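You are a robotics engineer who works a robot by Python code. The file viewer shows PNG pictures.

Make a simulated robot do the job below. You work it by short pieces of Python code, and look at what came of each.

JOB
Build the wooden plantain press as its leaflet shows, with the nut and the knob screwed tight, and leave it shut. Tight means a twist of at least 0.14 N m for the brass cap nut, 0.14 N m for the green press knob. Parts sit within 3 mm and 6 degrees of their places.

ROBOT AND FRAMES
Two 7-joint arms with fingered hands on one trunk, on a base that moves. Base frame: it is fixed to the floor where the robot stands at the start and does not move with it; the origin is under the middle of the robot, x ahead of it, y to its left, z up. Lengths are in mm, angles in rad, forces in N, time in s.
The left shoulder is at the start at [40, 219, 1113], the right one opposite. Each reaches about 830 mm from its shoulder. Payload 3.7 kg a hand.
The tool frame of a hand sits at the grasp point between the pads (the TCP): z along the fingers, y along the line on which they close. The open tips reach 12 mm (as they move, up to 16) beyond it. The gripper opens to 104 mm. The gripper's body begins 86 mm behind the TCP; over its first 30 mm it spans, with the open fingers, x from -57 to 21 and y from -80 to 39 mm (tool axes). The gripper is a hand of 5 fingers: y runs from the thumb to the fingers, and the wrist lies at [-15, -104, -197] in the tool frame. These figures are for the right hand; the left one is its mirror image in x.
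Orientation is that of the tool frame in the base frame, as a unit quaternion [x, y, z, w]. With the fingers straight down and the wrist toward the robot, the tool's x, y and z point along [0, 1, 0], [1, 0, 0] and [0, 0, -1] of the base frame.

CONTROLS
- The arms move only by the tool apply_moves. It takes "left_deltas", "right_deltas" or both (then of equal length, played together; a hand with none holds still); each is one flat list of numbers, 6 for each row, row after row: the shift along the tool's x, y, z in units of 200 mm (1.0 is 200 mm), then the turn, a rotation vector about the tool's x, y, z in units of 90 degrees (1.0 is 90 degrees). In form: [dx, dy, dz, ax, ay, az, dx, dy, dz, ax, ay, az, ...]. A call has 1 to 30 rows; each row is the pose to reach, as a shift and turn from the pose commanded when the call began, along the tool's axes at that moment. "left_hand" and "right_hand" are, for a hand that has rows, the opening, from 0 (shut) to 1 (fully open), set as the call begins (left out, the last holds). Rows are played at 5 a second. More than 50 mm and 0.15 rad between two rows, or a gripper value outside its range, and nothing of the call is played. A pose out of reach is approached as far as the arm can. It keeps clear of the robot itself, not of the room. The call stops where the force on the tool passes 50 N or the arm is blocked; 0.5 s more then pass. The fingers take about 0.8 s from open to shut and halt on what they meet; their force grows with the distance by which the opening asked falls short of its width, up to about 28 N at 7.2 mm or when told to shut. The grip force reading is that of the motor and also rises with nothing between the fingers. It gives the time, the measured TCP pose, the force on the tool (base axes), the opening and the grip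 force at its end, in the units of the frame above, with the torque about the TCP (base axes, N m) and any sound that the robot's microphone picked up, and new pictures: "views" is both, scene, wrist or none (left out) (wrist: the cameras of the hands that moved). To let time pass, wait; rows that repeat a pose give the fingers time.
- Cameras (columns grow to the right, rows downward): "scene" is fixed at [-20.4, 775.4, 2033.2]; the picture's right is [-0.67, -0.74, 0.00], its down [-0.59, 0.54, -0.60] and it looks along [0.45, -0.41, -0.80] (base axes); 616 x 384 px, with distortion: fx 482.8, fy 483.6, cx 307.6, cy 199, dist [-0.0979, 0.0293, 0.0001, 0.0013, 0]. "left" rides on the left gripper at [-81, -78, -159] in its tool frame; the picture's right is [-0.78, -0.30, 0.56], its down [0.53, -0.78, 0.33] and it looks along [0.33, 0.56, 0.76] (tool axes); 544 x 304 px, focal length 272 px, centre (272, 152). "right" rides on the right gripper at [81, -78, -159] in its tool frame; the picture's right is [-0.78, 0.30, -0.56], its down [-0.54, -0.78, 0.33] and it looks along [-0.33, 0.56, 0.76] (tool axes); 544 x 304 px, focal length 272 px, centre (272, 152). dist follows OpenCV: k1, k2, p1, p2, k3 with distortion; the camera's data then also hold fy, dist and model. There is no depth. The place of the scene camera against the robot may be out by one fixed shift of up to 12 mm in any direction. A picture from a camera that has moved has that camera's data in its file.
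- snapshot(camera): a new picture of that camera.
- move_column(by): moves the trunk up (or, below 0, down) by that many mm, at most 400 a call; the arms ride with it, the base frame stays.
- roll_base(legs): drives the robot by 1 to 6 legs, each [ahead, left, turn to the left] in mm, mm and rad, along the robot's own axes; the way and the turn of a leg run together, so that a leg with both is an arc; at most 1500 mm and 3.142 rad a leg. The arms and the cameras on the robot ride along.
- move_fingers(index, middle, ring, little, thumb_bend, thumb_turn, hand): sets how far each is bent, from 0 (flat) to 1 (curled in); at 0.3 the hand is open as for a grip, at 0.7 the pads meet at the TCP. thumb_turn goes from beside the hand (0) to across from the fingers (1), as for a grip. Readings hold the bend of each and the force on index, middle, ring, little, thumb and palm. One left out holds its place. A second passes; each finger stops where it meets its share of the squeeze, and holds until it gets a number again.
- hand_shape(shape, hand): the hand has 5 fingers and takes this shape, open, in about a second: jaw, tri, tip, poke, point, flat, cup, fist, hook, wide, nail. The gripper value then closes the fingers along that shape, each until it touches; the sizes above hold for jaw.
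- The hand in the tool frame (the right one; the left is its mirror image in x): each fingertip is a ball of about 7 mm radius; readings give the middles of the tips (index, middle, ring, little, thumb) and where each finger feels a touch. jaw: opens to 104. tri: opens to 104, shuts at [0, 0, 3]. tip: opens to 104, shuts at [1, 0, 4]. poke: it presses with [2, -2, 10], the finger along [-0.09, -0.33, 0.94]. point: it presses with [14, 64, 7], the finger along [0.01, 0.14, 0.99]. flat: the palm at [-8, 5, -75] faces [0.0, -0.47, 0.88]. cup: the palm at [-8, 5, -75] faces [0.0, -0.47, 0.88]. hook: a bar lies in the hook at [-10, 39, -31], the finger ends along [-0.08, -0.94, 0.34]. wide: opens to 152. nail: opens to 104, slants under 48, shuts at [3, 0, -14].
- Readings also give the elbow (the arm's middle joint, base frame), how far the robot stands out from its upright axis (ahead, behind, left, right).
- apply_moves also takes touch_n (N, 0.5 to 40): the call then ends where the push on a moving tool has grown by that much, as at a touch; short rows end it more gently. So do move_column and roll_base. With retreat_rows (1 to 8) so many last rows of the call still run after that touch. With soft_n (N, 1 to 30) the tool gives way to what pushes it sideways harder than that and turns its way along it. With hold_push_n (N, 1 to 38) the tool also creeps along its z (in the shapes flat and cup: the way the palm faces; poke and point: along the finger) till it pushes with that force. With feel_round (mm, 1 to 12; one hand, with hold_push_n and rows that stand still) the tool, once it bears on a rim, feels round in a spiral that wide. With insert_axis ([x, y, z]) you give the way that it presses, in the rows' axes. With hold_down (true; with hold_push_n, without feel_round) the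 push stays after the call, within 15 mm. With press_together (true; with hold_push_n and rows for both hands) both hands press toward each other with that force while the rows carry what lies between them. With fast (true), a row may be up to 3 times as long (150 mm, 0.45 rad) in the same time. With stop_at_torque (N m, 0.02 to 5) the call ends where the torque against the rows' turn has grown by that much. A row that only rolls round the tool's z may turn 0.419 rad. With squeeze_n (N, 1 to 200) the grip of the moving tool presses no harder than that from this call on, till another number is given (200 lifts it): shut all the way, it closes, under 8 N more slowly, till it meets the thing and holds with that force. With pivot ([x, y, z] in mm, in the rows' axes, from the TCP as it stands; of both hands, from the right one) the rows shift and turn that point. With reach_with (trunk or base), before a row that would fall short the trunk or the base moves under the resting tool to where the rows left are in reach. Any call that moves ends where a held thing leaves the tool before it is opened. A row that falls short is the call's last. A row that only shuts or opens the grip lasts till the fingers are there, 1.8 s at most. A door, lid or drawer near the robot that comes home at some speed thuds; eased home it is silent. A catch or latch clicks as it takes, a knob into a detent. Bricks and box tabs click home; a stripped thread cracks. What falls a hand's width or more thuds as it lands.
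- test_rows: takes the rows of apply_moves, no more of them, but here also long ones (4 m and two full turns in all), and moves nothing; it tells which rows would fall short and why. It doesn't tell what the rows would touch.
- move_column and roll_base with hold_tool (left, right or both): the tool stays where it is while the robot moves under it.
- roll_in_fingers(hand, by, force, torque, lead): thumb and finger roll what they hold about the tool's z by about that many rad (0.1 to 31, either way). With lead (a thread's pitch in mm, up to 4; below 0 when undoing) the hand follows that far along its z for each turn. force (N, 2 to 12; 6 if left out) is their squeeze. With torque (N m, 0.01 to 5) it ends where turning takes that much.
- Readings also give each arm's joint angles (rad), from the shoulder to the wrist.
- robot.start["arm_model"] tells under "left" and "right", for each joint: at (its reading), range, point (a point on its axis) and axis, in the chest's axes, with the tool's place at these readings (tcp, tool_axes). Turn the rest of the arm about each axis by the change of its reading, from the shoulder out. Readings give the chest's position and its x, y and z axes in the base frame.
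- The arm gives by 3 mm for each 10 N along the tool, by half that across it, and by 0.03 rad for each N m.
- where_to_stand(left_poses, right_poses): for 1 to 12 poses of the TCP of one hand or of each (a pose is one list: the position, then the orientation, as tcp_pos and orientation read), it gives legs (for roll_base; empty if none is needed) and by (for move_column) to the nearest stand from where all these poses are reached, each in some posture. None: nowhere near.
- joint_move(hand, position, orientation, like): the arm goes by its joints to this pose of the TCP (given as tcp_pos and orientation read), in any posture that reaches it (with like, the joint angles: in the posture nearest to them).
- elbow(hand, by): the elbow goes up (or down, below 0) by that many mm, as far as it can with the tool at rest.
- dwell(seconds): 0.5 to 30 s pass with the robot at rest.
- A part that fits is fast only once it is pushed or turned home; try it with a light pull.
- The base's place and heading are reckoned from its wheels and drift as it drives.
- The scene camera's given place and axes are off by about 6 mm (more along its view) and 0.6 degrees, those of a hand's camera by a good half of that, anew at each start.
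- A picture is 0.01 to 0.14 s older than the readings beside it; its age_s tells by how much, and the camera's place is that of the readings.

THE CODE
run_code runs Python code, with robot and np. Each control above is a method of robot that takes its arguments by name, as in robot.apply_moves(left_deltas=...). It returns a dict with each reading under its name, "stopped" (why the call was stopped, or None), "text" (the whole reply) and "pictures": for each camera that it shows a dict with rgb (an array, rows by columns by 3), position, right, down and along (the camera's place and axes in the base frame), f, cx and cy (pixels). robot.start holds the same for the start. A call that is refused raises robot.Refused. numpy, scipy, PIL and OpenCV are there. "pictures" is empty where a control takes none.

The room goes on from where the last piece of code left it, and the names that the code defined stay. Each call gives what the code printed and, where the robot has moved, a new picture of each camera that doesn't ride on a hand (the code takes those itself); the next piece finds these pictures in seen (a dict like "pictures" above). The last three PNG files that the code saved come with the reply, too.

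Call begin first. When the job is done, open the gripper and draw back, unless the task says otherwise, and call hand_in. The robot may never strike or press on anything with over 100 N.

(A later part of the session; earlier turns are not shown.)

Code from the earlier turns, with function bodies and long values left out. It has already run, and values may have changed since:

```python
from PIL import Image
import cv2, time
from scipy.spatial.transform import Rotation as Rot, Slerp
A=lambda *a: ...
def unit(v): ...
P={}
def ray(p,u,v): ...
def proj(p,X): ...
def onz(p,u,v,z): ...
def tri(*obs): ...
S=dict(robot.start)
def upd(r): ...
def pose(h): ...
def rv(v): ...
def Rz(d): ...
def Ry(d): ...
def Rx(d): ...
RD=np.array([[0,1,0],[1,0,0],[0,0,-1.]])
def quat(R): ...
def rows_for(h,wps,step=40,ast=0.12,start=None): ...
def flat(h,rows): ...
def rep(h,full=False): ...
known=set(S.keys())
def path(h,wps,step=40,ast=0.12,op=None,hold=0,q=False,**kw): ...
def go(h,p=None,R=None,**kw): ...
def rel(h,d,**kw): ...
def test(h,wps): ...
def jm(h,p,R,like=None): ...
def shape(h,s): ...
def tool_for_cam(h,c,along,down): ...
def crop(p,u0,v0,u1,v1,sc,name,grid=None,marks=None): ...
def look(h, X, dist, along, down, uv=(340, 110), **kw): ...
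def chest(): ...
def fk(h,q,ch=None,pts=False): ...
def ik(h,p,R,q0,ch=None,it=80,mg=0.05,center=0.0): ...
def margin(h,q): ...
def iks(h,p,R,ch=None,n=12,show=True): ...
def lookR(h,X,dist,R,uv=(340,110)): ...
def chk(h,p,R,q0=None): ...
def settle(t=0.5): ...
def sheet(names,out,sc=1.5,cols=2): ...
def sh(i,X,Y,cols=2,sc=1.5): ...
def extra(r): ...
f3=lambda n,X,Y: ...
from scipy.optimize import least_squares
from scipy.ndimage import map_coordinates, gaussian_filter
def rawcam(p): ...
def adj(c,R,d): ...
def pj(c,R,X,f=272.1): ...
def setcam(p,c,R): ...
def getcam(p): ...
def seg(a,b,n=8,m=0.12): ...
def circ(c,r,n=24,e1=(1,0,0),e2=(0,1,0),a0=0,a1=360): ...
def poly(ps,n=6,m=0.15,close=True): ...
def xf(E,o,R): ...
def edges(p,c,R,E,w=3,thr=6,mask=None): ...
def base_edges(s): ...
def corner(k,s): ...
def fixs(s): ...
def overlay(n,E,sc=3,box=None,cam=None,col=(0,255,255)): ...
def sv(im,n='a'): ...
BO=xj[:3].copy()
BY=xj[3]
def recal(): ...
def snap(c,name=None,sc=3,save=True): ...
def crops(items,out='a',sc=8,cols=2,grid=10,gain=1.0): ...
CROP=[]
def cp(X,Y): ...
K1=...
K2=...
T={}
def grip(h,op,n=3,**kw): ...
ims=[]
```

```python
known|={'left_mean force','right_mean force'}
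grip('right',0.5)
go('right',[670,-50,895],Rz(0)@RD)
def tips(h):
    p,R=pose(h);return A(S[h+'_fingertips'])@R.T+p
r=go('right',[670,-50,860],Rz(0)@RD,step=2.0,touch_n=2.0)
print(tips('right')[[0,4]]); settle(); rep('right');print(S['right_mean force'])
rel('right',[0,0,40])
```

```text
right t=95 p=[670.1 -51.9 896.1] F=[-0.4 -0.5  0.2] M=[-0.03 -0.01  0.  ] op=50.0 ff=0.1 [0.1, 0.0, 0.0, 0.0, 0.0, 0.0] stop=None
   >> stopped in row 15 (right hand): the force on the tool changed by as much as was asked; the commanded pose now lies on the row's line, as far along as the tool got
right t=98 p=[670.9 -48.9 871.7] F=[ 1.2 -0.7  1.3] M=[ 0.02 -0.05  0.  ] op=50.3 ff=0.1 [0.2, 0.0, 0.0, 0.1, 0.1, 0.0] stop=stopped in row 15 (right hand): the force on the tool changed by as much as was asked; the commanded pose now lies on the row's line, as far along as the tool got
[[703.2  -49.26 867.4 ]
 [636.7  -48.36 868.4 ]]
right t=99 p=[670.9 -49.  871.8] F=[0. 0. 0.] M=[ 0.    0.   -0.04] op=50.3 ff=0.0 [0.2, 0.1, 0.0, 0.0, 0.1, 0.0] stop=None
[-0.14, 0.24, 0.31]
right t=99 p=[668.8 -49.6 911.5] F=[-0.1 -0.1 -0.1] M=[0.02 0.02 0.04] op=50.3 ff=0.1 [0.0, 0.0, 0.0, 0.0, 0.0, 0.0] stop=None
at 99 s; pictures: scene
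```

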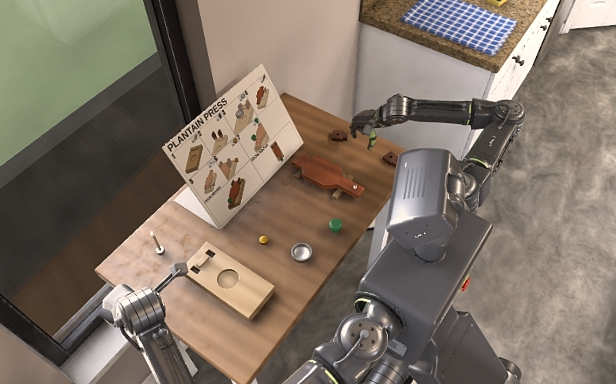

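```python
ZT=860.5
def Rcheek(yaw_ex,t):
    ex=Rz(yaw_ex)@A(1,0,0);ez=A(0,0,1);ey=np.cross(ez,ex);t=np.radians(t)
    return np.stack([np.cos(t)*ex-np.sin(t)*ez,-ey,-np.cos(t)*ez-np.sin(t)*ex],1)
print('straight c1');chk('right',[769,-41,872],Rcheek(38.7,0))
print('straight c2');chk('right',[580,-98,872],Rcheek(-3.5,0));chk('right',[580,-98,872],Rcheek(-3.5+180,0))
for y in (70,90,110,130):
    print('stage',y);chk('right',[670,-60,872],Rcheek(y,0));chk('right',[670,-60,872],Rcheek(y,42))
RB=Rz(BY);U=RB[:,0];W=RB[:,1];Z=A(0,0,1)
def Rins(t):
    t=np.radians(t);ex=Z;ey=-U;ez=-W
    return np.stack([np.cos(t)*ex-np.sin(t)*ez,-ey,-np.cos(t)*ez-np.sin(t)*ex],1)
for g in (1,-1): chk('right',BO+g*31*W+25*Z,Rins(42))
```

```text
straight c1
  chk [769. -41. 872.] e 0.000 q [ 1.21  1.07 -1.25  1.69  0.76 -1.66  1.65] m 0.35 elb [ 473. -164. 1066.] wr [ 692.   31. 1069.]
straight c2
  chk [580. -98. 872.] e 0.000 q [ 1.69  1.41 -1.89  2.17  1.14 -1.96  2.58] m 0.05 elb [ 395. -222. 1121.] wr [ 571.    7. 1069.]
  chk [580. -98. 872.] e 0.000 q [ 1.09  1.72 -1.32  1.73  2.26 -1.22 -1.48] m 0.60 elb [ 306. -248. 1135.] wr [ 589. -203. 1069.]
stage 70
  chk [670. -60. 872.] e 0.000 q [ 0.89  1.54 -1.06  2.15  0.83 -1.23  1.32] m 0.37 elb [ 354. -237. 1109.] wr [ 567.  -38. 1069.]
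  chk [670. -60. 872.] e 0.000 q [ 1.36  1.08 -1.62  2.    0.61 -1.96  1.15] m 0.05 elb [ 476. -164. 1083.] wr [ 613.   89. 1029.]
stage 90
  chk [670. -60. 872.] e 0.000 q [ 0.86  1.63 -1.06  2.1   1.   -0.92  0.91] m 0.42 elb [ 332. -243. 1127.] wr [ 565.  -75. 1069.]
  chk [670. -60. 872.] e 0.000 q [ 0.99  1.23 -1.25  2.18  0.39 -1.77  0.83] m 0.24 elb [ 428. -197. 1056.] wr [ 565.   61. 1029.]
stage 110
  chk [670. -60. 872.] e 0.000 q [ 0.86  1.66 -1.08  1.99  1.35 -0.73  0.31] m 0.52 elb [ 324. -245. 1134.] wr [ 577. -110. 1069.]
  chk [670. -60. 872.] e 0.000 q [ 0.8   1.42 -1.11  2.29  0.34 -1.38  0.65] m 0.22 elb [ 377. -227. 1080.] wr [ 530.   18. 1029.]
stage 130
  chk [670. -60. 872.] e 0.000 q [ 0.91  1.63 -1.11  1.85  1.78 -0.76 -0.37] m 0.66 elb [ 331. -243. 1127.] wr [ 600. -139. 1069.]
  chk [670. -60. 872.] e 0.000 q [ 0.71  1.64 -1.11  2.3   0.32 -0.89  0.5 ] m 0.21 elb [ 331. -243. 1127.] wr [ 512.  -35. 1029.]
  chk [656. 607. 914.] e 0.000 q [ 1.04 -0.04 -1.13  1.38  0.5  -0.93  1.57] m 0.37 elb [525. 153. 966.] wr [ 588.  431. 1035.]
  chk [669. 546. 914.] e 0.000 q [ 0.99  0.14 -1.09  1.55  0.56 -0.96  1.52] m 0.54 elb [531.  98. 954.] wr [ 601.  371. 1035.]
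at 99 s; pictures: none, as the robot has not moved
```

```python
def cheek_face(z=7):
    E=[poly([(-18,19,z),(18,19,z),(18,-19,z),(-18,-19,z)],8,0.12,close=False),poly([(-18,12.7,z),(-33,12.7,z),(-33,-12.7,z),(-18,-12.7,z)],5,0.2,close=False),circ((0,0,z),4.2,16)]
    return np.vstack(E)
def fit_flat(names,E,o,yaw,ws=(4,2,2),freez=False,thr=4):
    x=np.r_[o,yaw].astype(float)
    for w in ws:
        Ms=[edges(P[n],*getcam(n),xf(E,x[:3],Rz(x[3])),w,thr) for n in names]
        def res(y):
            Ew=xf(E,y[:3],Rz(y[3]))[:,:3]
            return np.concatenate([((pj(*getcam(n),Ew)-q)*nn).sum(1)[ok] for n,(q,nn,ok) in zip(names,Ms)]+[[(y[2]-o[2])*(0.01 if freez else 100)]])
        r=least_squares(res,x,loss='soft_l1',f_scale=0.5);x=r.x
    print('fit',names,x,'med %.2f n %d'%(np.median(np.abs(r.fun)),len(r.fun)));return x
def holefit(n,X,r=9):
    # centroid of the dark hole near the projection of X
    p=P[n];u,v=pj(*getcam(n),A(X))[0];g=gaussian_filter(p['rgb'].astype(float).sum(2),1.0)
    u0,v0=int(round(u))-r,int(round(v))-r;s=g[v0:v0+2*r+1,u0:u0+2*r+1];w=np.clip((s.min()+np.median(s))/2-s,0,None)
    yy,xx=np.mgrid[:2*r+1,:2*r+1];return n,u0+(w*xx).sum()/w.sum(),v0+(w*yy).sum()/w.sum()
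for n in ('C1','C2'):
    X=onz(*holefit(n,T['c1']['h']),ZT+14);x=fit_flat([n],cheek_face(),X-7*Z,38.7)
for n in ('C3','C4'):
    X=onz(*holefit(n,T['c2']['h']),ZT+14);x=fit_flat([n],cheek_face(),X-7*Z,-3.5)
def fine(h,p,R,n=2,tol=0.7,**kw):
    for i in range(n):
        pm,Rm=pose(h)
        if np.linalg.norm(pm-A(p))<tol and np.linalg.norm(Rot.from_matrix(Rm.T@R).as_rotvec())<0.008: break
        go(h,p,R,q=True,hold=1,**kw)
    rep(h)
grip('right',0.56)
go('right',[768,-40,915],Rcheek(38.7,0));fine('right',[768,-40,905],Rcheek(38.7,0));snap('right','C5')
X=onz(*holefit('C5',[768,-40,874.5]),ZT+14);x1=fit_flat(['C5'],cheek_face(),X-7*Z,38.7)
sv(overlay('C5',xf(cheek_face(),x1[:3],Rz(x1[3]))),'C5')
```

```text
fit ['C1'] [766.76 -40.5  867.5   38.15] med 0.21 n 48
fit ['C2'] [768.99 -40.98 867.5   38.32] med 0.29 n 54
fit ['C3'] [581.26 -98.52 867.5   -3.92] med 0.45 n 54
fit ['C4'] [580.45 -97.07 867.5   -3.65] med 0.30 n 53
right t=102 p=[768.7 -39.3 916.6] F=[-0.2  0.5 -0.1] M=[ 0.   -0.01 -0.01] op=58.4 ff=0.0 [0.0, 0.0, 0.0, 0.0, 0.0, 0.0] stop=None
right t=104 p=[769.1 -40.5 906.4] F=[ 0.3  1.1 -0.2] M=[-0.03 -0.04  0.03] op=58.4 ff=0.0 [0.1, 0.0, 0.0, 0.1, 0.0, 0.0] stop=None
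fit ['C5'] [767.87 -39.93 867.5   38.64] med 0.26 n 56
at 104 s; pictures: scene, C5.png
```

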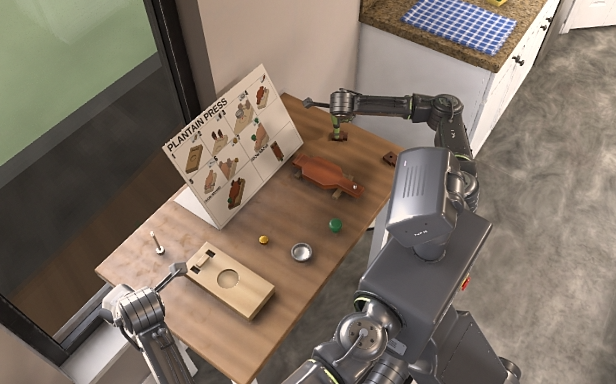

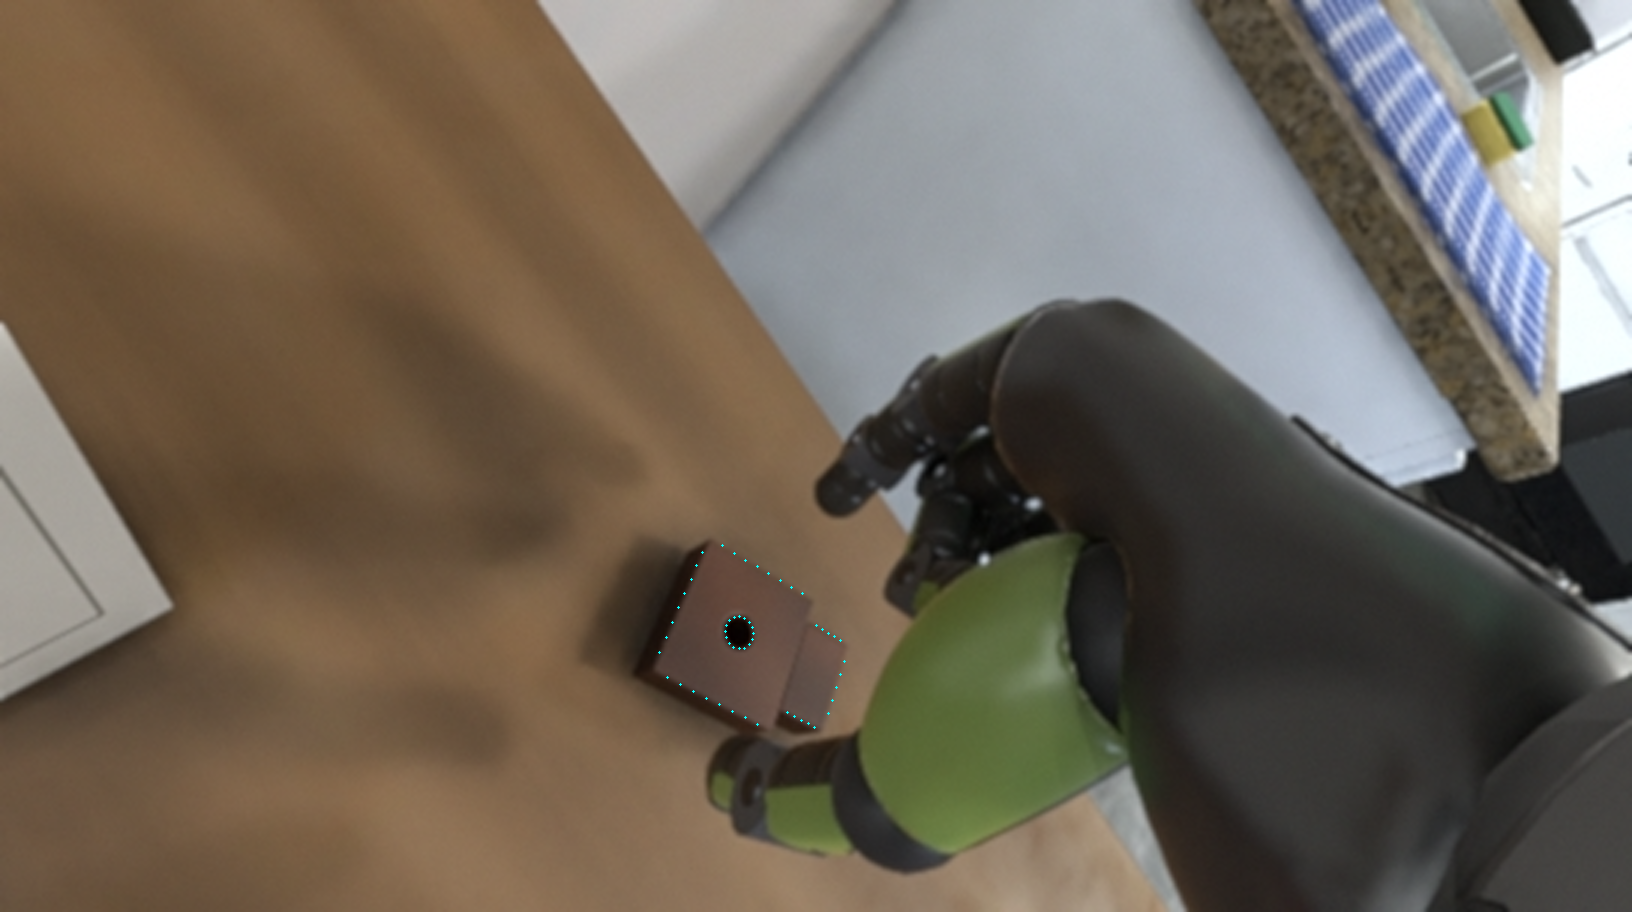

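```python
R=Rcheek(38.5,0);g=A(768,-40,873)-4*R[:,0]
go('right',g,R,step=6,touch_n=4)
grip('right',0.0,n=6,squeeze_n=10);rep('right');print(S['right_fingertips'])
rel('right',[0,0,20],step=8)
snap('right','C6')
```

```text
right t=106 p=[764.8 -41.7 873.1] F=[0.1 0.4 0. ] M=[-0.02  0.    0.01] op=58.4 ff=0.0 [0.0, 0.0, 0.0, 0.1, 0.0, 0.1] stop=None
   >> right_touch: [[-0.2, 16.4, 4.1], -, -, -, [0.3, -21.7, 2.7]]
right t=108 p=[764.8 -41.7 873. ] F=[ 0.6  0.5 -0.5] M=[0.01 0.   0.01] op=31.9 ff=10.3 [10.1, 0.1, 0.0, 0.1, 10.0, 0.0] stop=None
[[0.4, 20.1, 3.9], [-8.1, -4.4, -56.9], [-24.8, -7.7, -63.1], [-36.3, -6.2, -69.4], [0.4, -26.0, 2.2]]
   >> right_touch: [[-0.1, 16.5, 4.3], -, -, -, [-0.1, -20.7, 3.5]]
right t=109 p=[764.1 -41.5 894. ] F=[-0.6 -0.1 -0.8] M=[-0.04 -0.02  0.03] op=31.9 ff=10.2 [10.2, 0.1, 0.0, 0.0, 10.0, 0.0] stop=None
at 109 s; pictures: scene, C6.png
```

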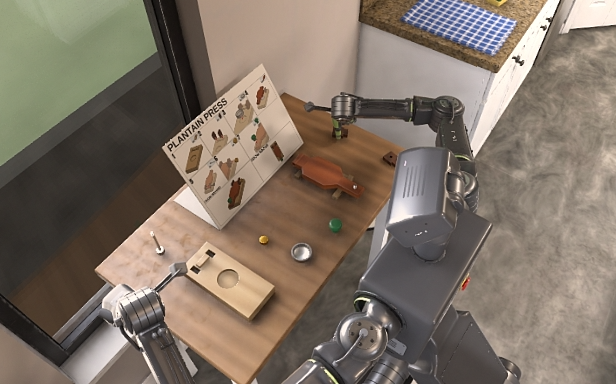

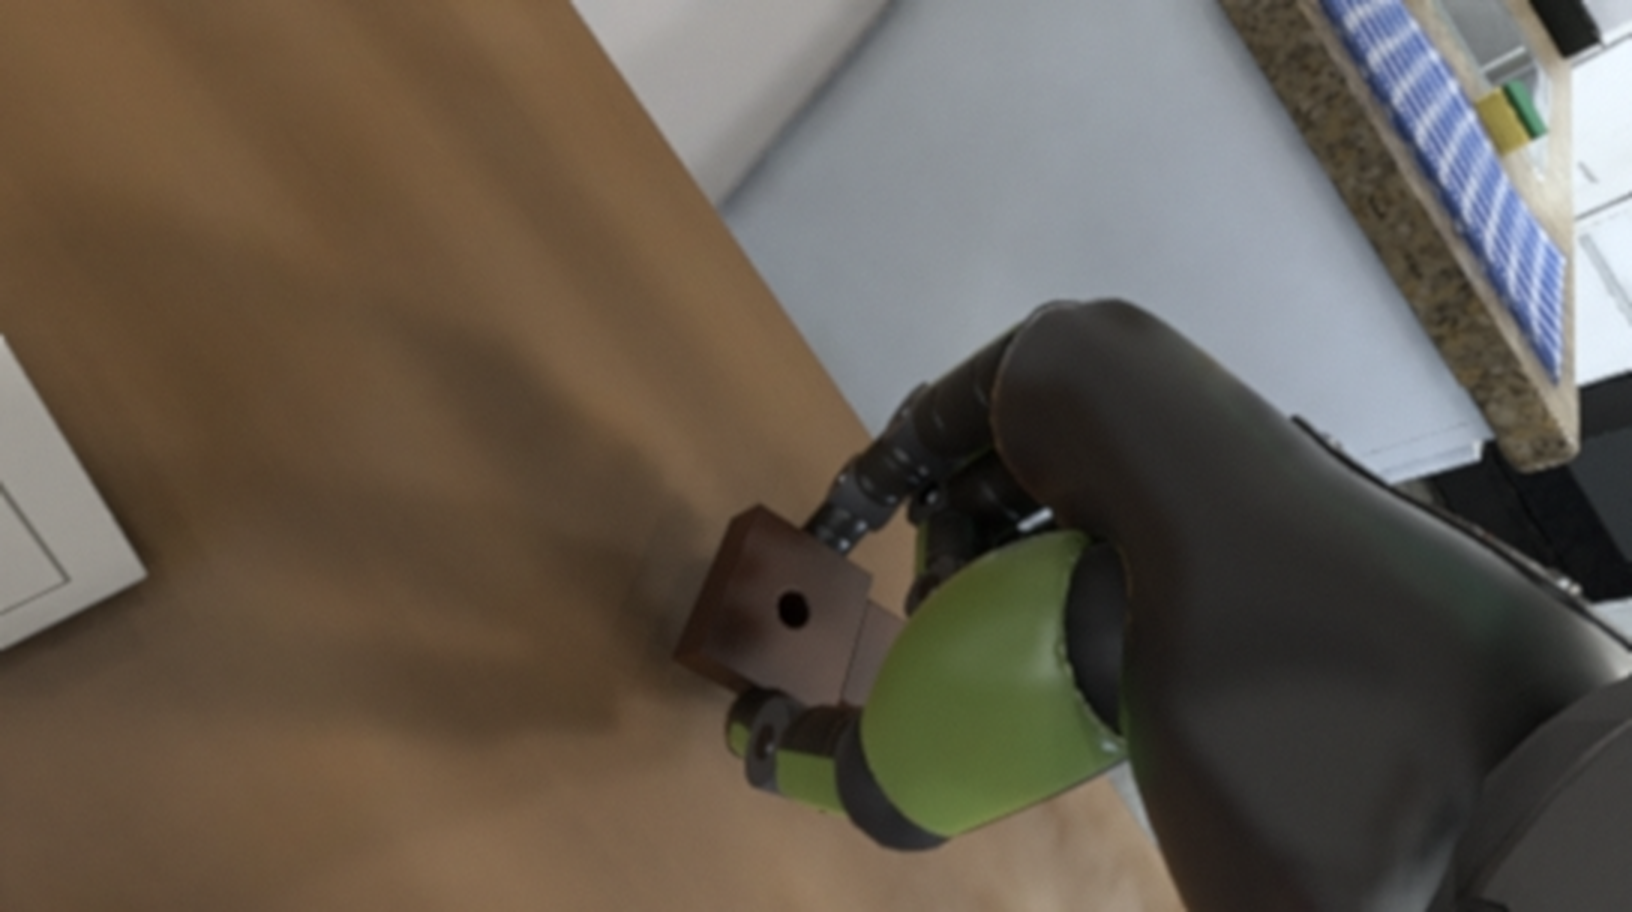

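```python
known|={'right_touch','left_touch'}
ST=A(725,-58,0)
R=Rcheek(100,0)
go('right',ST+Z*893,R)
go('right',ST+Z*868,R,step=3,touch_n=2.5)
grip('right',0.56,n=4)
rel('right',[0,0,35],step=12)
snap('right','C7',save=False)
X=onz(*holefit('C7',ST+4*R[:,0]+Z*874.5),ZT+14);x1=fit_flat(['C7'],cheek_face(),X-7*Z,100)
TT=38
Rg=Rcheek(x1[3],TT);ex=Rz(x1[3])[:,0]
gp=x1[:3]+7*ex+1.0*Z-3.6*Rg[:,2]
chk('right',gp,Rg)
go('right',gp+30*Z,Rg);rep('right',True);settle();snap('right','C8');snap('scene')
```

```text
right t=112 p=[724.  -59.5 891.2] F=[0.1 0.3 0.3] M=[-0.01  0.01  0.01] op=31.1 ff=9.8 [10.1, 0.1, 0.0, 0.0, 10.2, 0.0] stop=None
   >> stopped in row 8 (right hand): the force on the tool changed by as much as was asked; the commanded pose now lies on the row's line, as far along as the tool got
right t=114 p=[723.8 -57.  872.9] F=[ 0.  -0.1  0.5] M=[0.   0.   0.02] op=31.1 ff=10.2 [10.4, 0.0, 0.0, 0.0, 10.2, 0.0] stop=stopped in row 8 (right hand): the force on the tool changed by as much as was asked; the commanded pose now lies on the row's line, as far along as the tool got
right t=117 p=[724.9 -56.7 907.2] F=[ 0.4  0.8 -0.3] M=[0.02 0.   0.02] op=59.2 ff=0.1 [0.1, 0.0, 0.1, 0.0, 0.1, 0.0] stop=None
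fit ['C7'] [720.27 -54.01 867.5  102.  ] med 0.24 n 53
  chk [718. -45. 871.] e 0.000 q [ 0.95  1.23 -1.15  2.08  0.42 -1.48  0.65] m 0.43 elb [ 425. -199. 1056.] wr [ 593.   41. 1036.]
right t=119 p=[718.9 -45.4 901.1] F=[0.7 0.3 0.2] M=[-0.04 -0.03  0.02] op=59.2 ff=0.1 [0.0, 0.0, 0.2, 0.1, 0.1, 0.0] stop=None
right t=119 p=[718.9 -45.4 901.1] F=[0.7 0.3 0.2] M=[-0.04 -0.03  0.02] op=59.2 ff=0.1 [0.0, 0.0, 0.2, 0.1, 0.1, 0.0] stop=None
  R cols [[-0.161, 0.768, -0.62], [0.978, 0.208, 0.004], [0.132, -0.605, -0.785]] 
  q [1.204, 1.269, -1.353, 2.103, 0.511, -1.491, 0.67] elb [426.4, -199.4, 1089.2] 
  tips [[0.1, 36.2, 3.4], [-7.8, -4.4, -47.5], [-24.8, -6.8, -55.0], [-35.8, -8.1, -61.7], [0.9, -36.9, 3.7]]
at 119 s; pictures: scene, C8.png, scene.png
```

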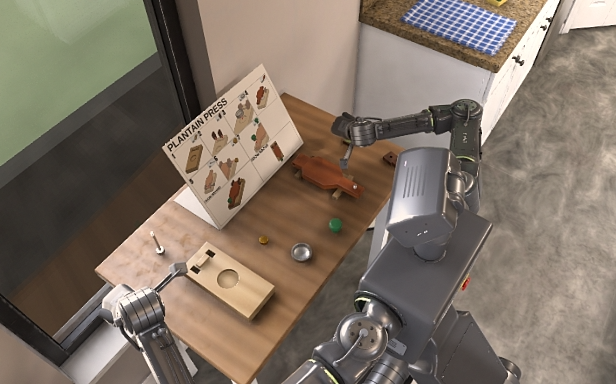

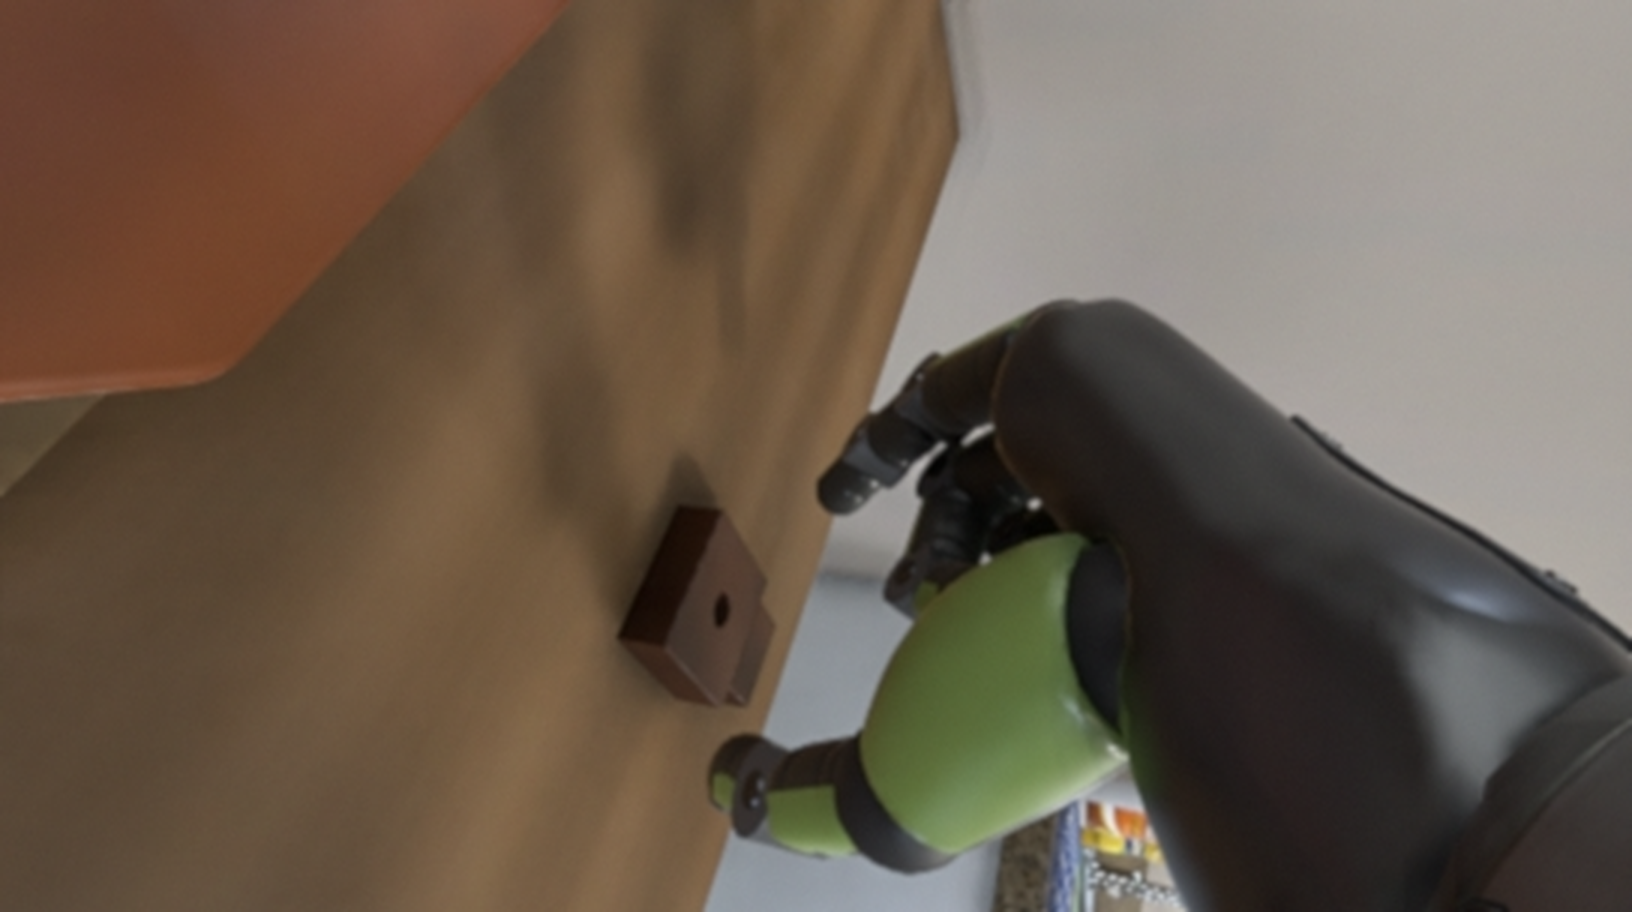

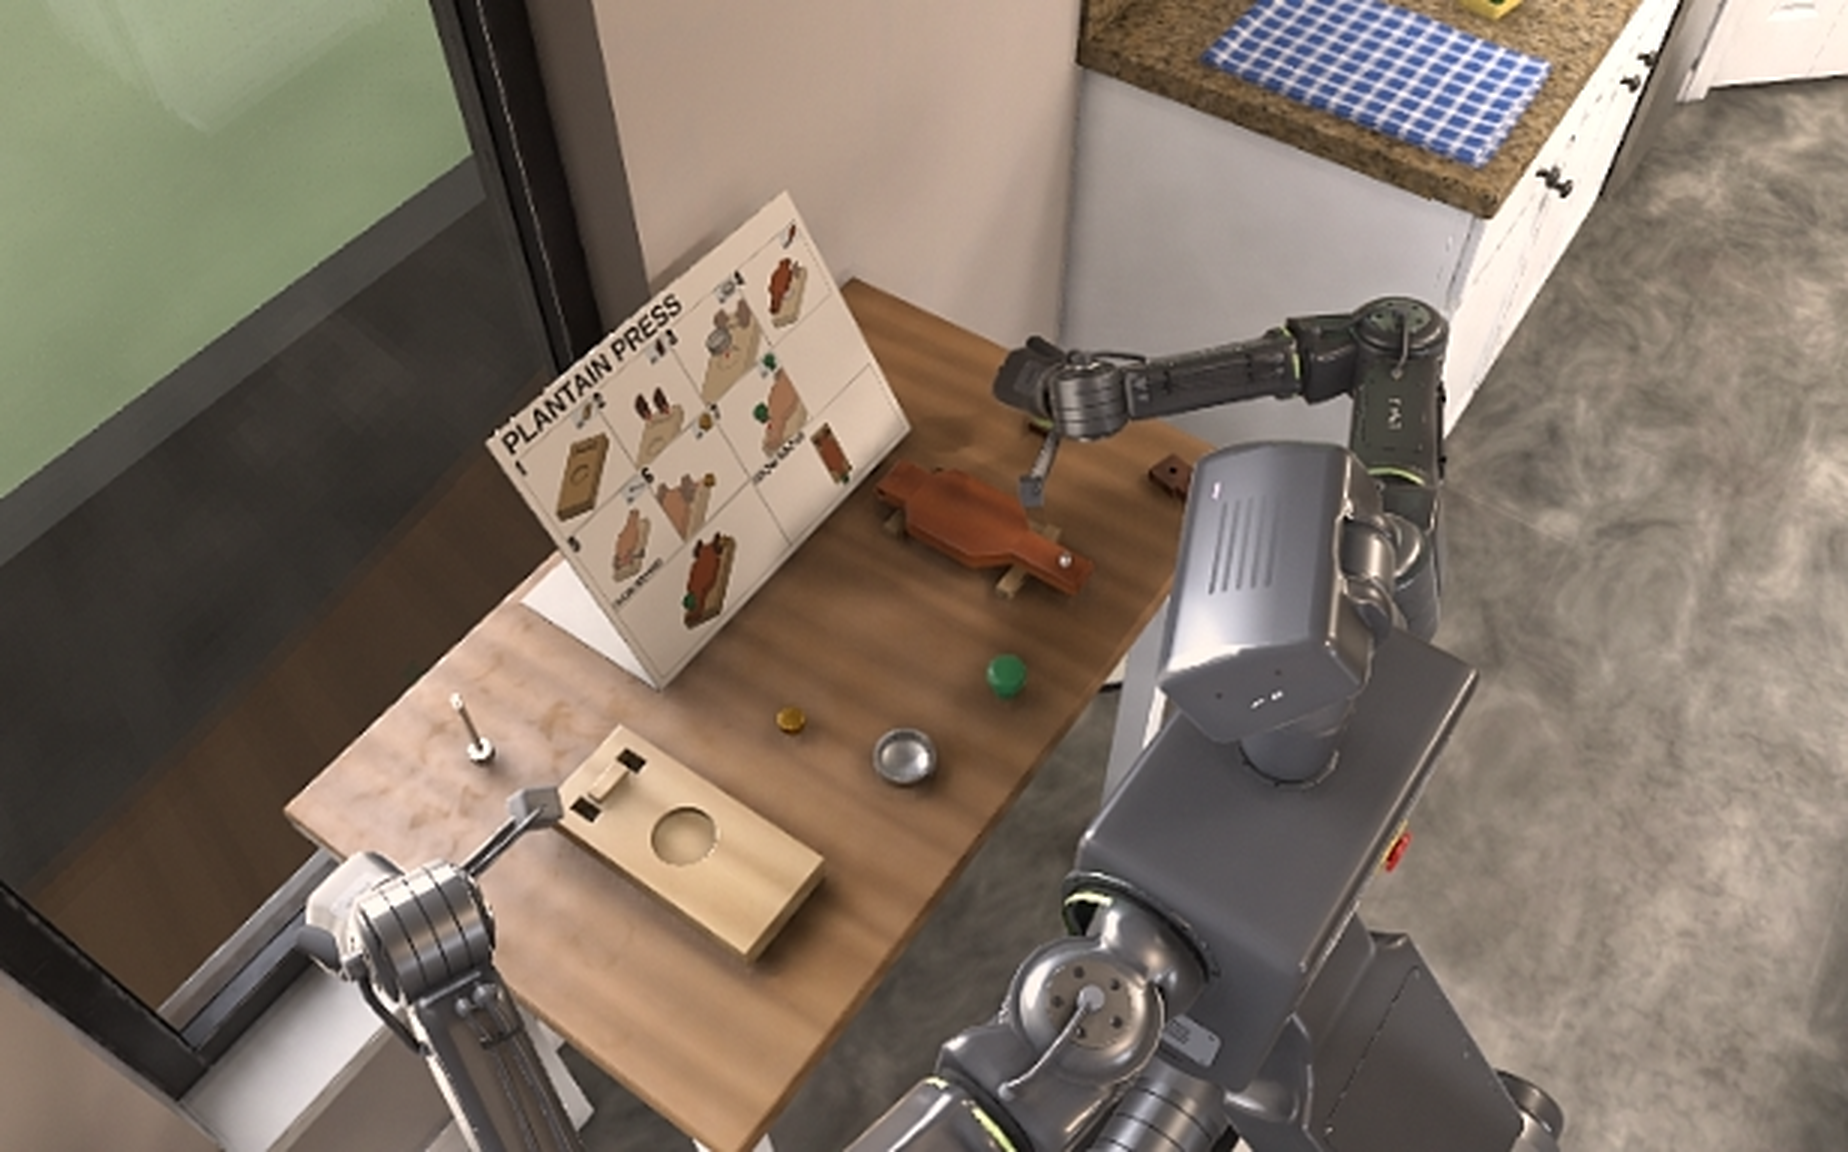

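```python
print(tri(holefit('C7',x1[:3]+7*Z),holefit('C8',x1[:3]+7*Z,6)))
go('right',gp,Rg,step=5,touch_n=3)
fine('right',gp,Rg,n=1)
snap('right','C9',save=False)
grip('right',0.0,n=6,squeeze_n=14);rep('right');print(S['right_fingertips'],S['right_touch'])
snap('right','C10',save=False)
rel('right',[0,0,25],step=8)
snap('right','C11',save=False);print(S['right_fingertips'],S['right_touch'])
E=xf(np.vstack([cheek_face(),cheek_face(-7)[8:16]]),x1[:3],Rz(x1[3]))
crops([('C9',262,205,48,48,E),('C10',262,205,48,48,E),('C11',262,205,48,48)],gain=1.6,cols=3,sc=6)
```

```text
(array([720.51, -54.04, 873.97]), array([0.27, 0.27]))
right t=121 p=[716.7 -44.9 871.7] F=[ 0.5 -0.1  1.2] M=[ 0.03  0.01 -0.03] op=59.2 ff=0.1 [0.0, 0.0, 0.0, 0.0, 0.0, 0.0] stop=None
right t=122 p=[719.8 -46.  871.8] F=[0.8 0.6 0.5] M=[-0.04  0.01  0.  ] op=59.3 ff=0.1 [0.2, 0.1, 0.1, 0.0, 0.0, 0.0] stop=None
right t=124 p=[719.8 -45.9 871.9] F=[0.4 0.3 0.4] M=[-0.05 -0.01  0.  ] op=34.3 ff=6.2 [6.0, 0.1, 0.0, 0.1, 6.2, 0.0] stop=None
[[0.5, 21.7, 3.9], [-7.9, -4.0, -52.1], [-23.9, -6.9, -59.9], [-36.0, -7.3, -66.5], [0.3, -26.4, 2.3]] [[0.3, 16.6, 3.3], None, None, None, [0.7, -21.9, 3.4]]
right t=125 p=[720.8 -45.2 895.2] F=[-0.5 -0.6 -0.3] M=[-0.02  0.01  0.04] op=34.2 ff=6.7 [5.9, 0.0, 0.0, 0.1, 5.7, 0.0] stop=None
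[[0.5, 21.7, 3.9], [-7.6, -1.9, -58.7], [-24.9, -4.1, -66.1], [-37.2, -5.0, -70.4], [0.3, -26.4, 2.3]] [[0.3, 17.2, 3.7], None, None, None, [0.4, -21.0, 2.9]]
at 125 s; pictures: scene, a.png
```

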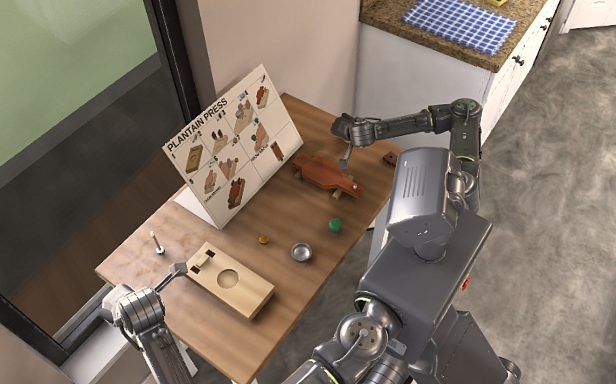

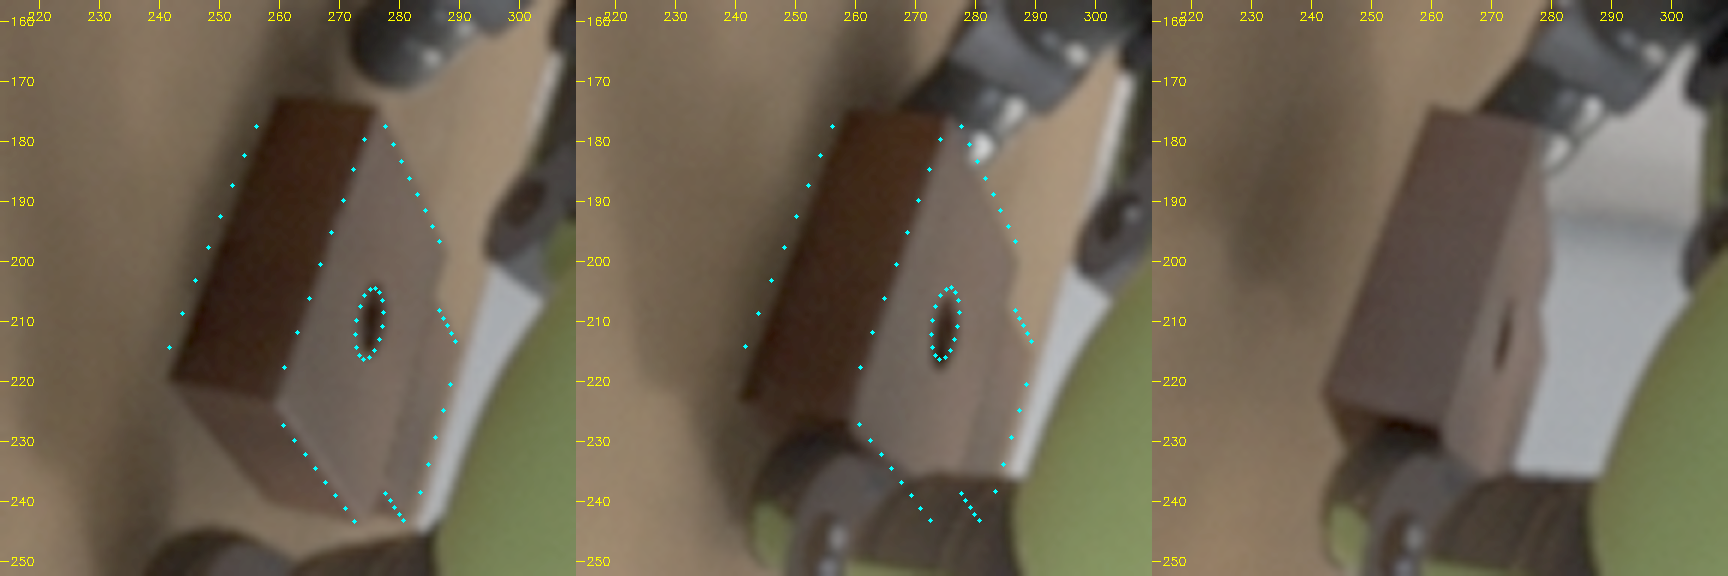

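```python
rel('right',[0,0,15],step=8)
snap('right','C12',save=False);settle(4);snap('right','C13',save=False);rep('right');print(S['right_fingertips'],S['right_touch'])
crops([('C11',262,205,48,48),('C12',262,205,48,48),('C13',262,205,48,48)],gain=1.6,cols=3,sc=6)
```

```text
right t=126 p=[720.5 -43.9 912. ] F=[ 0.   0.4 -0.3] M=[0.   0.04 0.01] op=34.2 ff=6.3 [5.7, 0.1, 0.1, 0.1, 5.8, 0.0] stop=None
right t=130 p=[720.3 -44.  911.7] F=[ 0.1 -0.3 -0.5] M=[0. 0. 0.] op=34.2 ff=6.1 [5.7, 0.0, 0.0, 0.1, 5.8, 0.1] stop=None
[[0.5, 21.7, 3.9], [-7.6, -1.9, -58.7], [-24.9, -4.1, -66.1], [-37.2, -5.0, -70.4], [0.3, -26.4, 2.3]] [[-0.1, 17.0, 4.1], None, None, None, [0.2, -21.2, 2.8]]
at 130 s; pictures: scene, a.png
```

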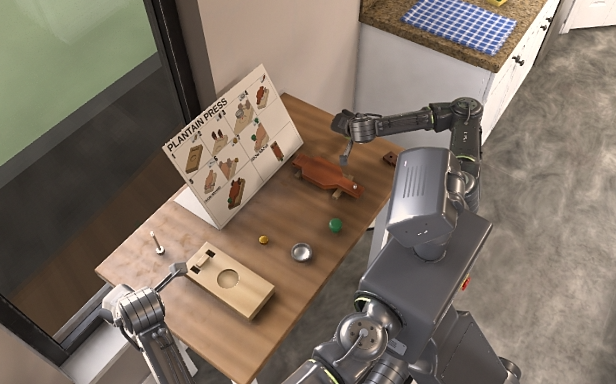

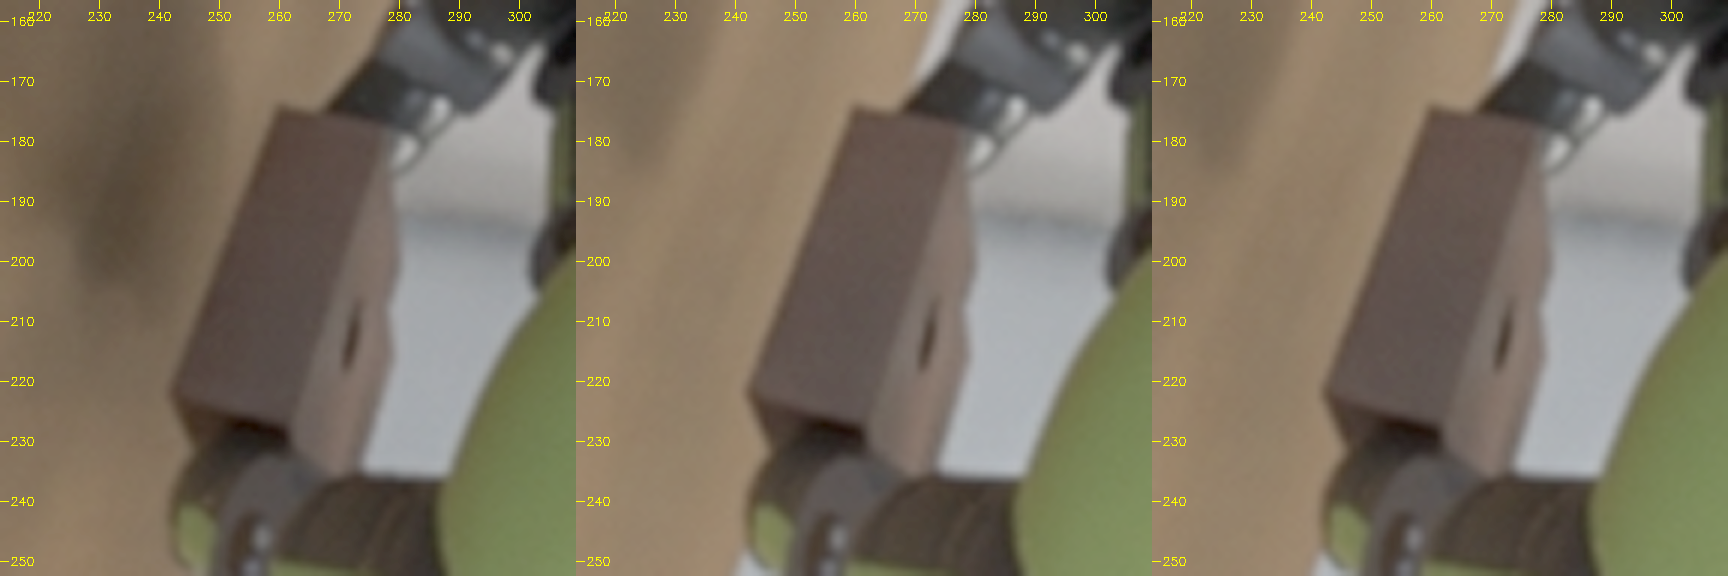

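```python
r=upd(robot.move_column(by=70));extra(r);rep('right');print(S['chest position'])
SL={g:BO+g*30.9*W for g in (1,-1)}
Ri=Rins(48)
wps=[([700,60,1010],Rz(15)@RD),([660,350,1010],Ri),(SL[1]+75*Z,Ri)]
q=None
for p,R in wps+[(SL[1]+28*Z,Ri)]: q=chk('right',p,R,q)
path('right',wps,step=25,ast=0.08);rep('right',True)
snap('right','C14')
```

```text
right t=131 p=[718.9 -43.4 981.2] F=[-0.1  0.7 -0.3] M=[ 0.03 -0.03  0.  ] op=34.2 ff=6.0 [5.8, 0.0, 0.0, 0.1, 5.9, 0.0] stop=None
[178.0, 274.5, 1191.3]
  chk [ 700.   60. 1010.] e 0.000 q [ 1.17  1.3  -1.06  2.08  1.12 -1.24  0.74] m 0.43 elb [ 421. -207. 1161.] wr [ 603.   19. 1207.]
  chk [ 660.  350. 1010.] e 0.000 q [ 0.94  0.71 -0.96  2.05  0.85 -1.05  1.42] m 0.46 elb [ 509.  -79. 1053.] wr [ 589.  188. 1147.]
  chk [656. 607. 964.] e 0.000 q [ 1.03 -0.07 -1.15  1.33  0.47 -1.    1.52] m 0.33 elb [ 523.  165. 1038.] wr [ 585.  444. 1101.]
  chk [656. 607. 917.] e 0.000 q [ 0.93 -0.09 -1.13  1.27  0.39 -0.91  1.48] m 0.31 elb [ 504.  166. 1010.] wr [ 585.  444. 1054.]
right t=140 p=[656.1 609.9 966.1] F=[ 0.8 -0.5  0.2] M=[-0.03  0.04 -0.03] op=32.6 ff=6.7 [5.8, 0.0, 0.1, 0.0, 5.8, 0.0] stop=None
right t=140 p=[656.1 609.9 966.1] F=[ 0.8 -0.5  0.2] M=[-0.03  0.04 -0.03] op=32.6 ff=6.7 [5.8, 0.0, 0.1, 0.0, 5.8, 0.0] stop=None
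  R cols [[-0.161, 0.725, 0.67], [0.976, 0.217, -0.001], [-0.146, 0.653, -0.743]] 
  q [1.14, -0.026, -1.292, 1.342, 0.548, -0.937, 1.651] elb [538.2, 157.5, 1065.6] 
  tips [[0.5, 21.7, 3.9], [-7.6, -1.9, -58.7], [-24.9, -4.1, -66.1], [-37.2, -5.0, -70.4], [0.3, -26.4, 2.3]]
at 139 s; pictures: scene, C14.png
```

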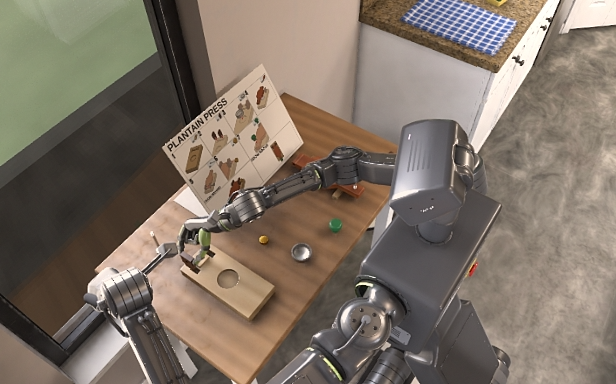

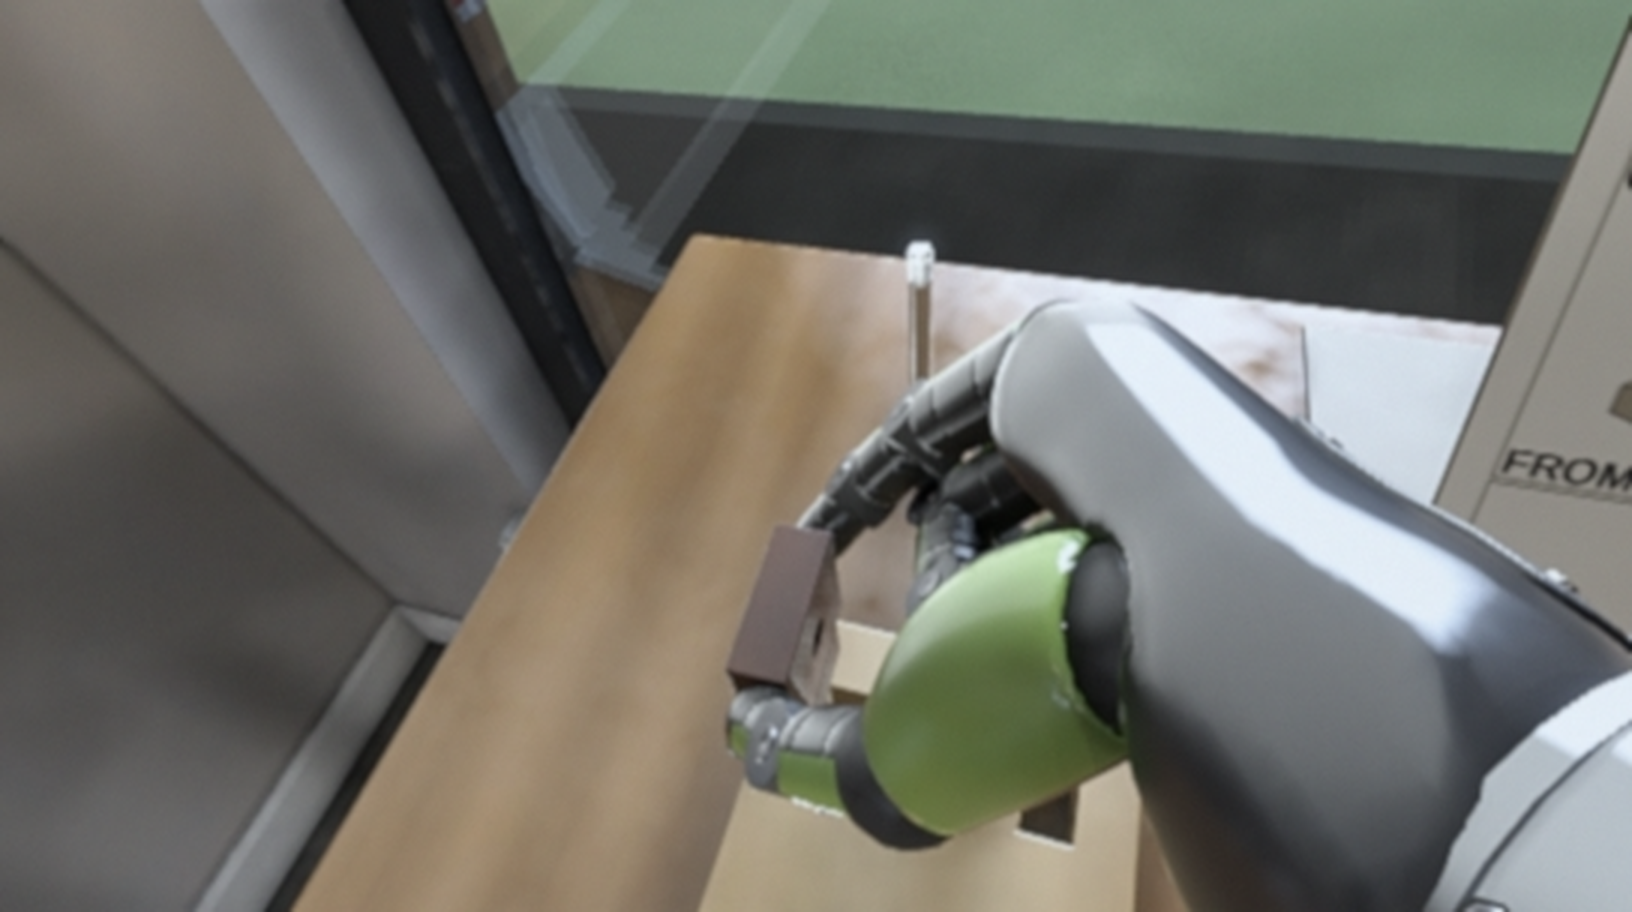

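```python
def handpts(h,p,R,zmax=-12):
    s=1 if h=='right' else -1
    pts=[(s*x,y,z) for x in (-45,0,22) for y in (-45,0,35) for z in (zmax-8,-60,-110)]+[(s*-15,-104,-197),(s*81,-78,-159)]
    return A(pts)@R.T+p
BOLT=A(789,643,0)
def obs_plan(h,X,cpos,uv,roll=0,show=True):
    d=unit(A(X)-A(cpos));v=unit([(uv[0]-272)/272,(uv[1]-152)/272,1])
    # camera rotation with ray v -> d, picture 'down' near -Z, rolled
    dn=unit(-Z+d*d[2]);dn=rv(d*np.radians(roll))@dn
    dc=unit(A(0,1,0)-v*v[1])
    Rc=np.stack([d,dn,np.cross(d,dn)],1)@np.stack([v,dc,np.cross(v,dc)],1).T
    p,R=tool_for_cam(h,cpos,Rc[:,2],Rc[:,1])
    if show:
        hp=handpts(h,p,R);chk(h,p,R)
        print('     zmin %.0f bolt %.0f target %.0f'%(hp[:,2].min(),np.linalg.norm((hp-BOLT)[:,:2],axis=1).min(),np.linalg.norm(hp-X,axis=1).min()))
    return p,R
X=SL[1]+15*Z
for c in [(-120,130,120),(-150,90,110),(-80,160,110)]:
    for roll in (0,25):
        print(c,roll);obs_plan('left',X,SL[1]+RB@A(c),(420,140),roll)
```

```text
(-120, 130, 120) 0
  chk [662. 713. 888.] e 0.000 q [ 0.29  0.81 -0.18  1.41  1.75 -0.7  -0.57] m 1.10 elb [204. 738. 987.] wr [488. 812. 988.]
     zmin 865 bolt 124 target 96
(-120, 130, 120) 25
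  chk [685. 708. 925.] e 0.000 q [ 0.41  0.77 -0.16  1.37  1.79 -0.83 -1.01] m 1.07 elb [233. 734. 989.] wr [ 513.  816. 1020.]
     zmin 911 bolt 106 target 96
(-150, 90, 110) 0
  chk [638. 708. 883.] e 0.000 q [ 0.24  1.14 -0.6   1.71  0.22 -0.1   1.35] m 0.80 elb [ 160.  786. 1058.] wr [440. 756. 976.]
     zmin 857 bolt 146 target 92
(-150, 90, 110) 25
  chk [660. 711. 920.] e 0.000 q [ 0.53  1.21 -0.87  1.68  0.79  0.02  0.49] m 0.83 elb [ 183.  799. 1091.] wr [ 462.  767. 1007.]
     zmin 905 bolt 126 target 92
(-80, 160, 110) 0
  chk [694. 704. 884.] e 0.000 q [ 0.61  0.62 -0.15  0.94  1.82 -1.14 -0.96] m 0.86 elb [294. 711. 991.] wr [551. 851. 975.]
     zmin 858 bolt 95 target 94
(-80, 160, 110) 25
  chk [713. 695. 922.] e 0.000 q [ 0.71  0.59 -0.15  0.9   1.84 -1.25 -1.35] m 0.76 elb [ 318.  708. 1005.] wr [ 576.  849. 1007.]
     zmin 906 bolt 77 target 94
at 139 s; pictures: none, as the robot has not moved
```

```python
OBS1=obs_plan('left',X,SL[1]+RB@A(-135,125,110),(420,140),28)
p,R=OBS1
path('left',[(p+A(-60,50,110),R),(p,R)],step=25,ast=0.1);rep('left',True)
settle();snap('left','O1')
```

```text
chk [677. 710. 928.] e 0.000 q [ 0.3   0.71 -0.02  1.45  1.73 -0.79 -1.02] m 1.06 elb [217. 718. 968.] wr [ 493.  807. 1010.]
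     zmin 913 bolt 116 target 97
left t=144 p=[678.3 710.8 927.3] F=[ 0.1  0.1 -0.3] M=[-0.03 -0.03  0.  ] op=0.0 ff=0.0 [0.1, 0.1, 0.0, 0.0, 0.1, 0.0] stop=None
left t=144 p=[678.3 710.8 927.3] F=[ 0.1  0.1 -0.3] M=[-0.03 -0.03  0.  ] op=0.0 ff=0.0 [0.1, 0.1, 0.0, 0.0, 0.1, 0.0] stop=None
  R cols [[0.393, 0.919, -0.021], [0.705, -0.286, 0.649], [0.59, -0.27, -0.761]] 
  q [0.305, 0.649, 0.045, 1.463, 1.649, -0.852, -1.004] elb [222.0, 705.3, 957.3] 
  tips [[-6.0, -5.0, -57.8], [9.4, -6.8, -58.2], [25.2, -10.6, -63.0], [36.8, -10.3, -67.2], [-20.9, 18.2, -21.1]]
at 145 s; pictures: scene, O1.png
```

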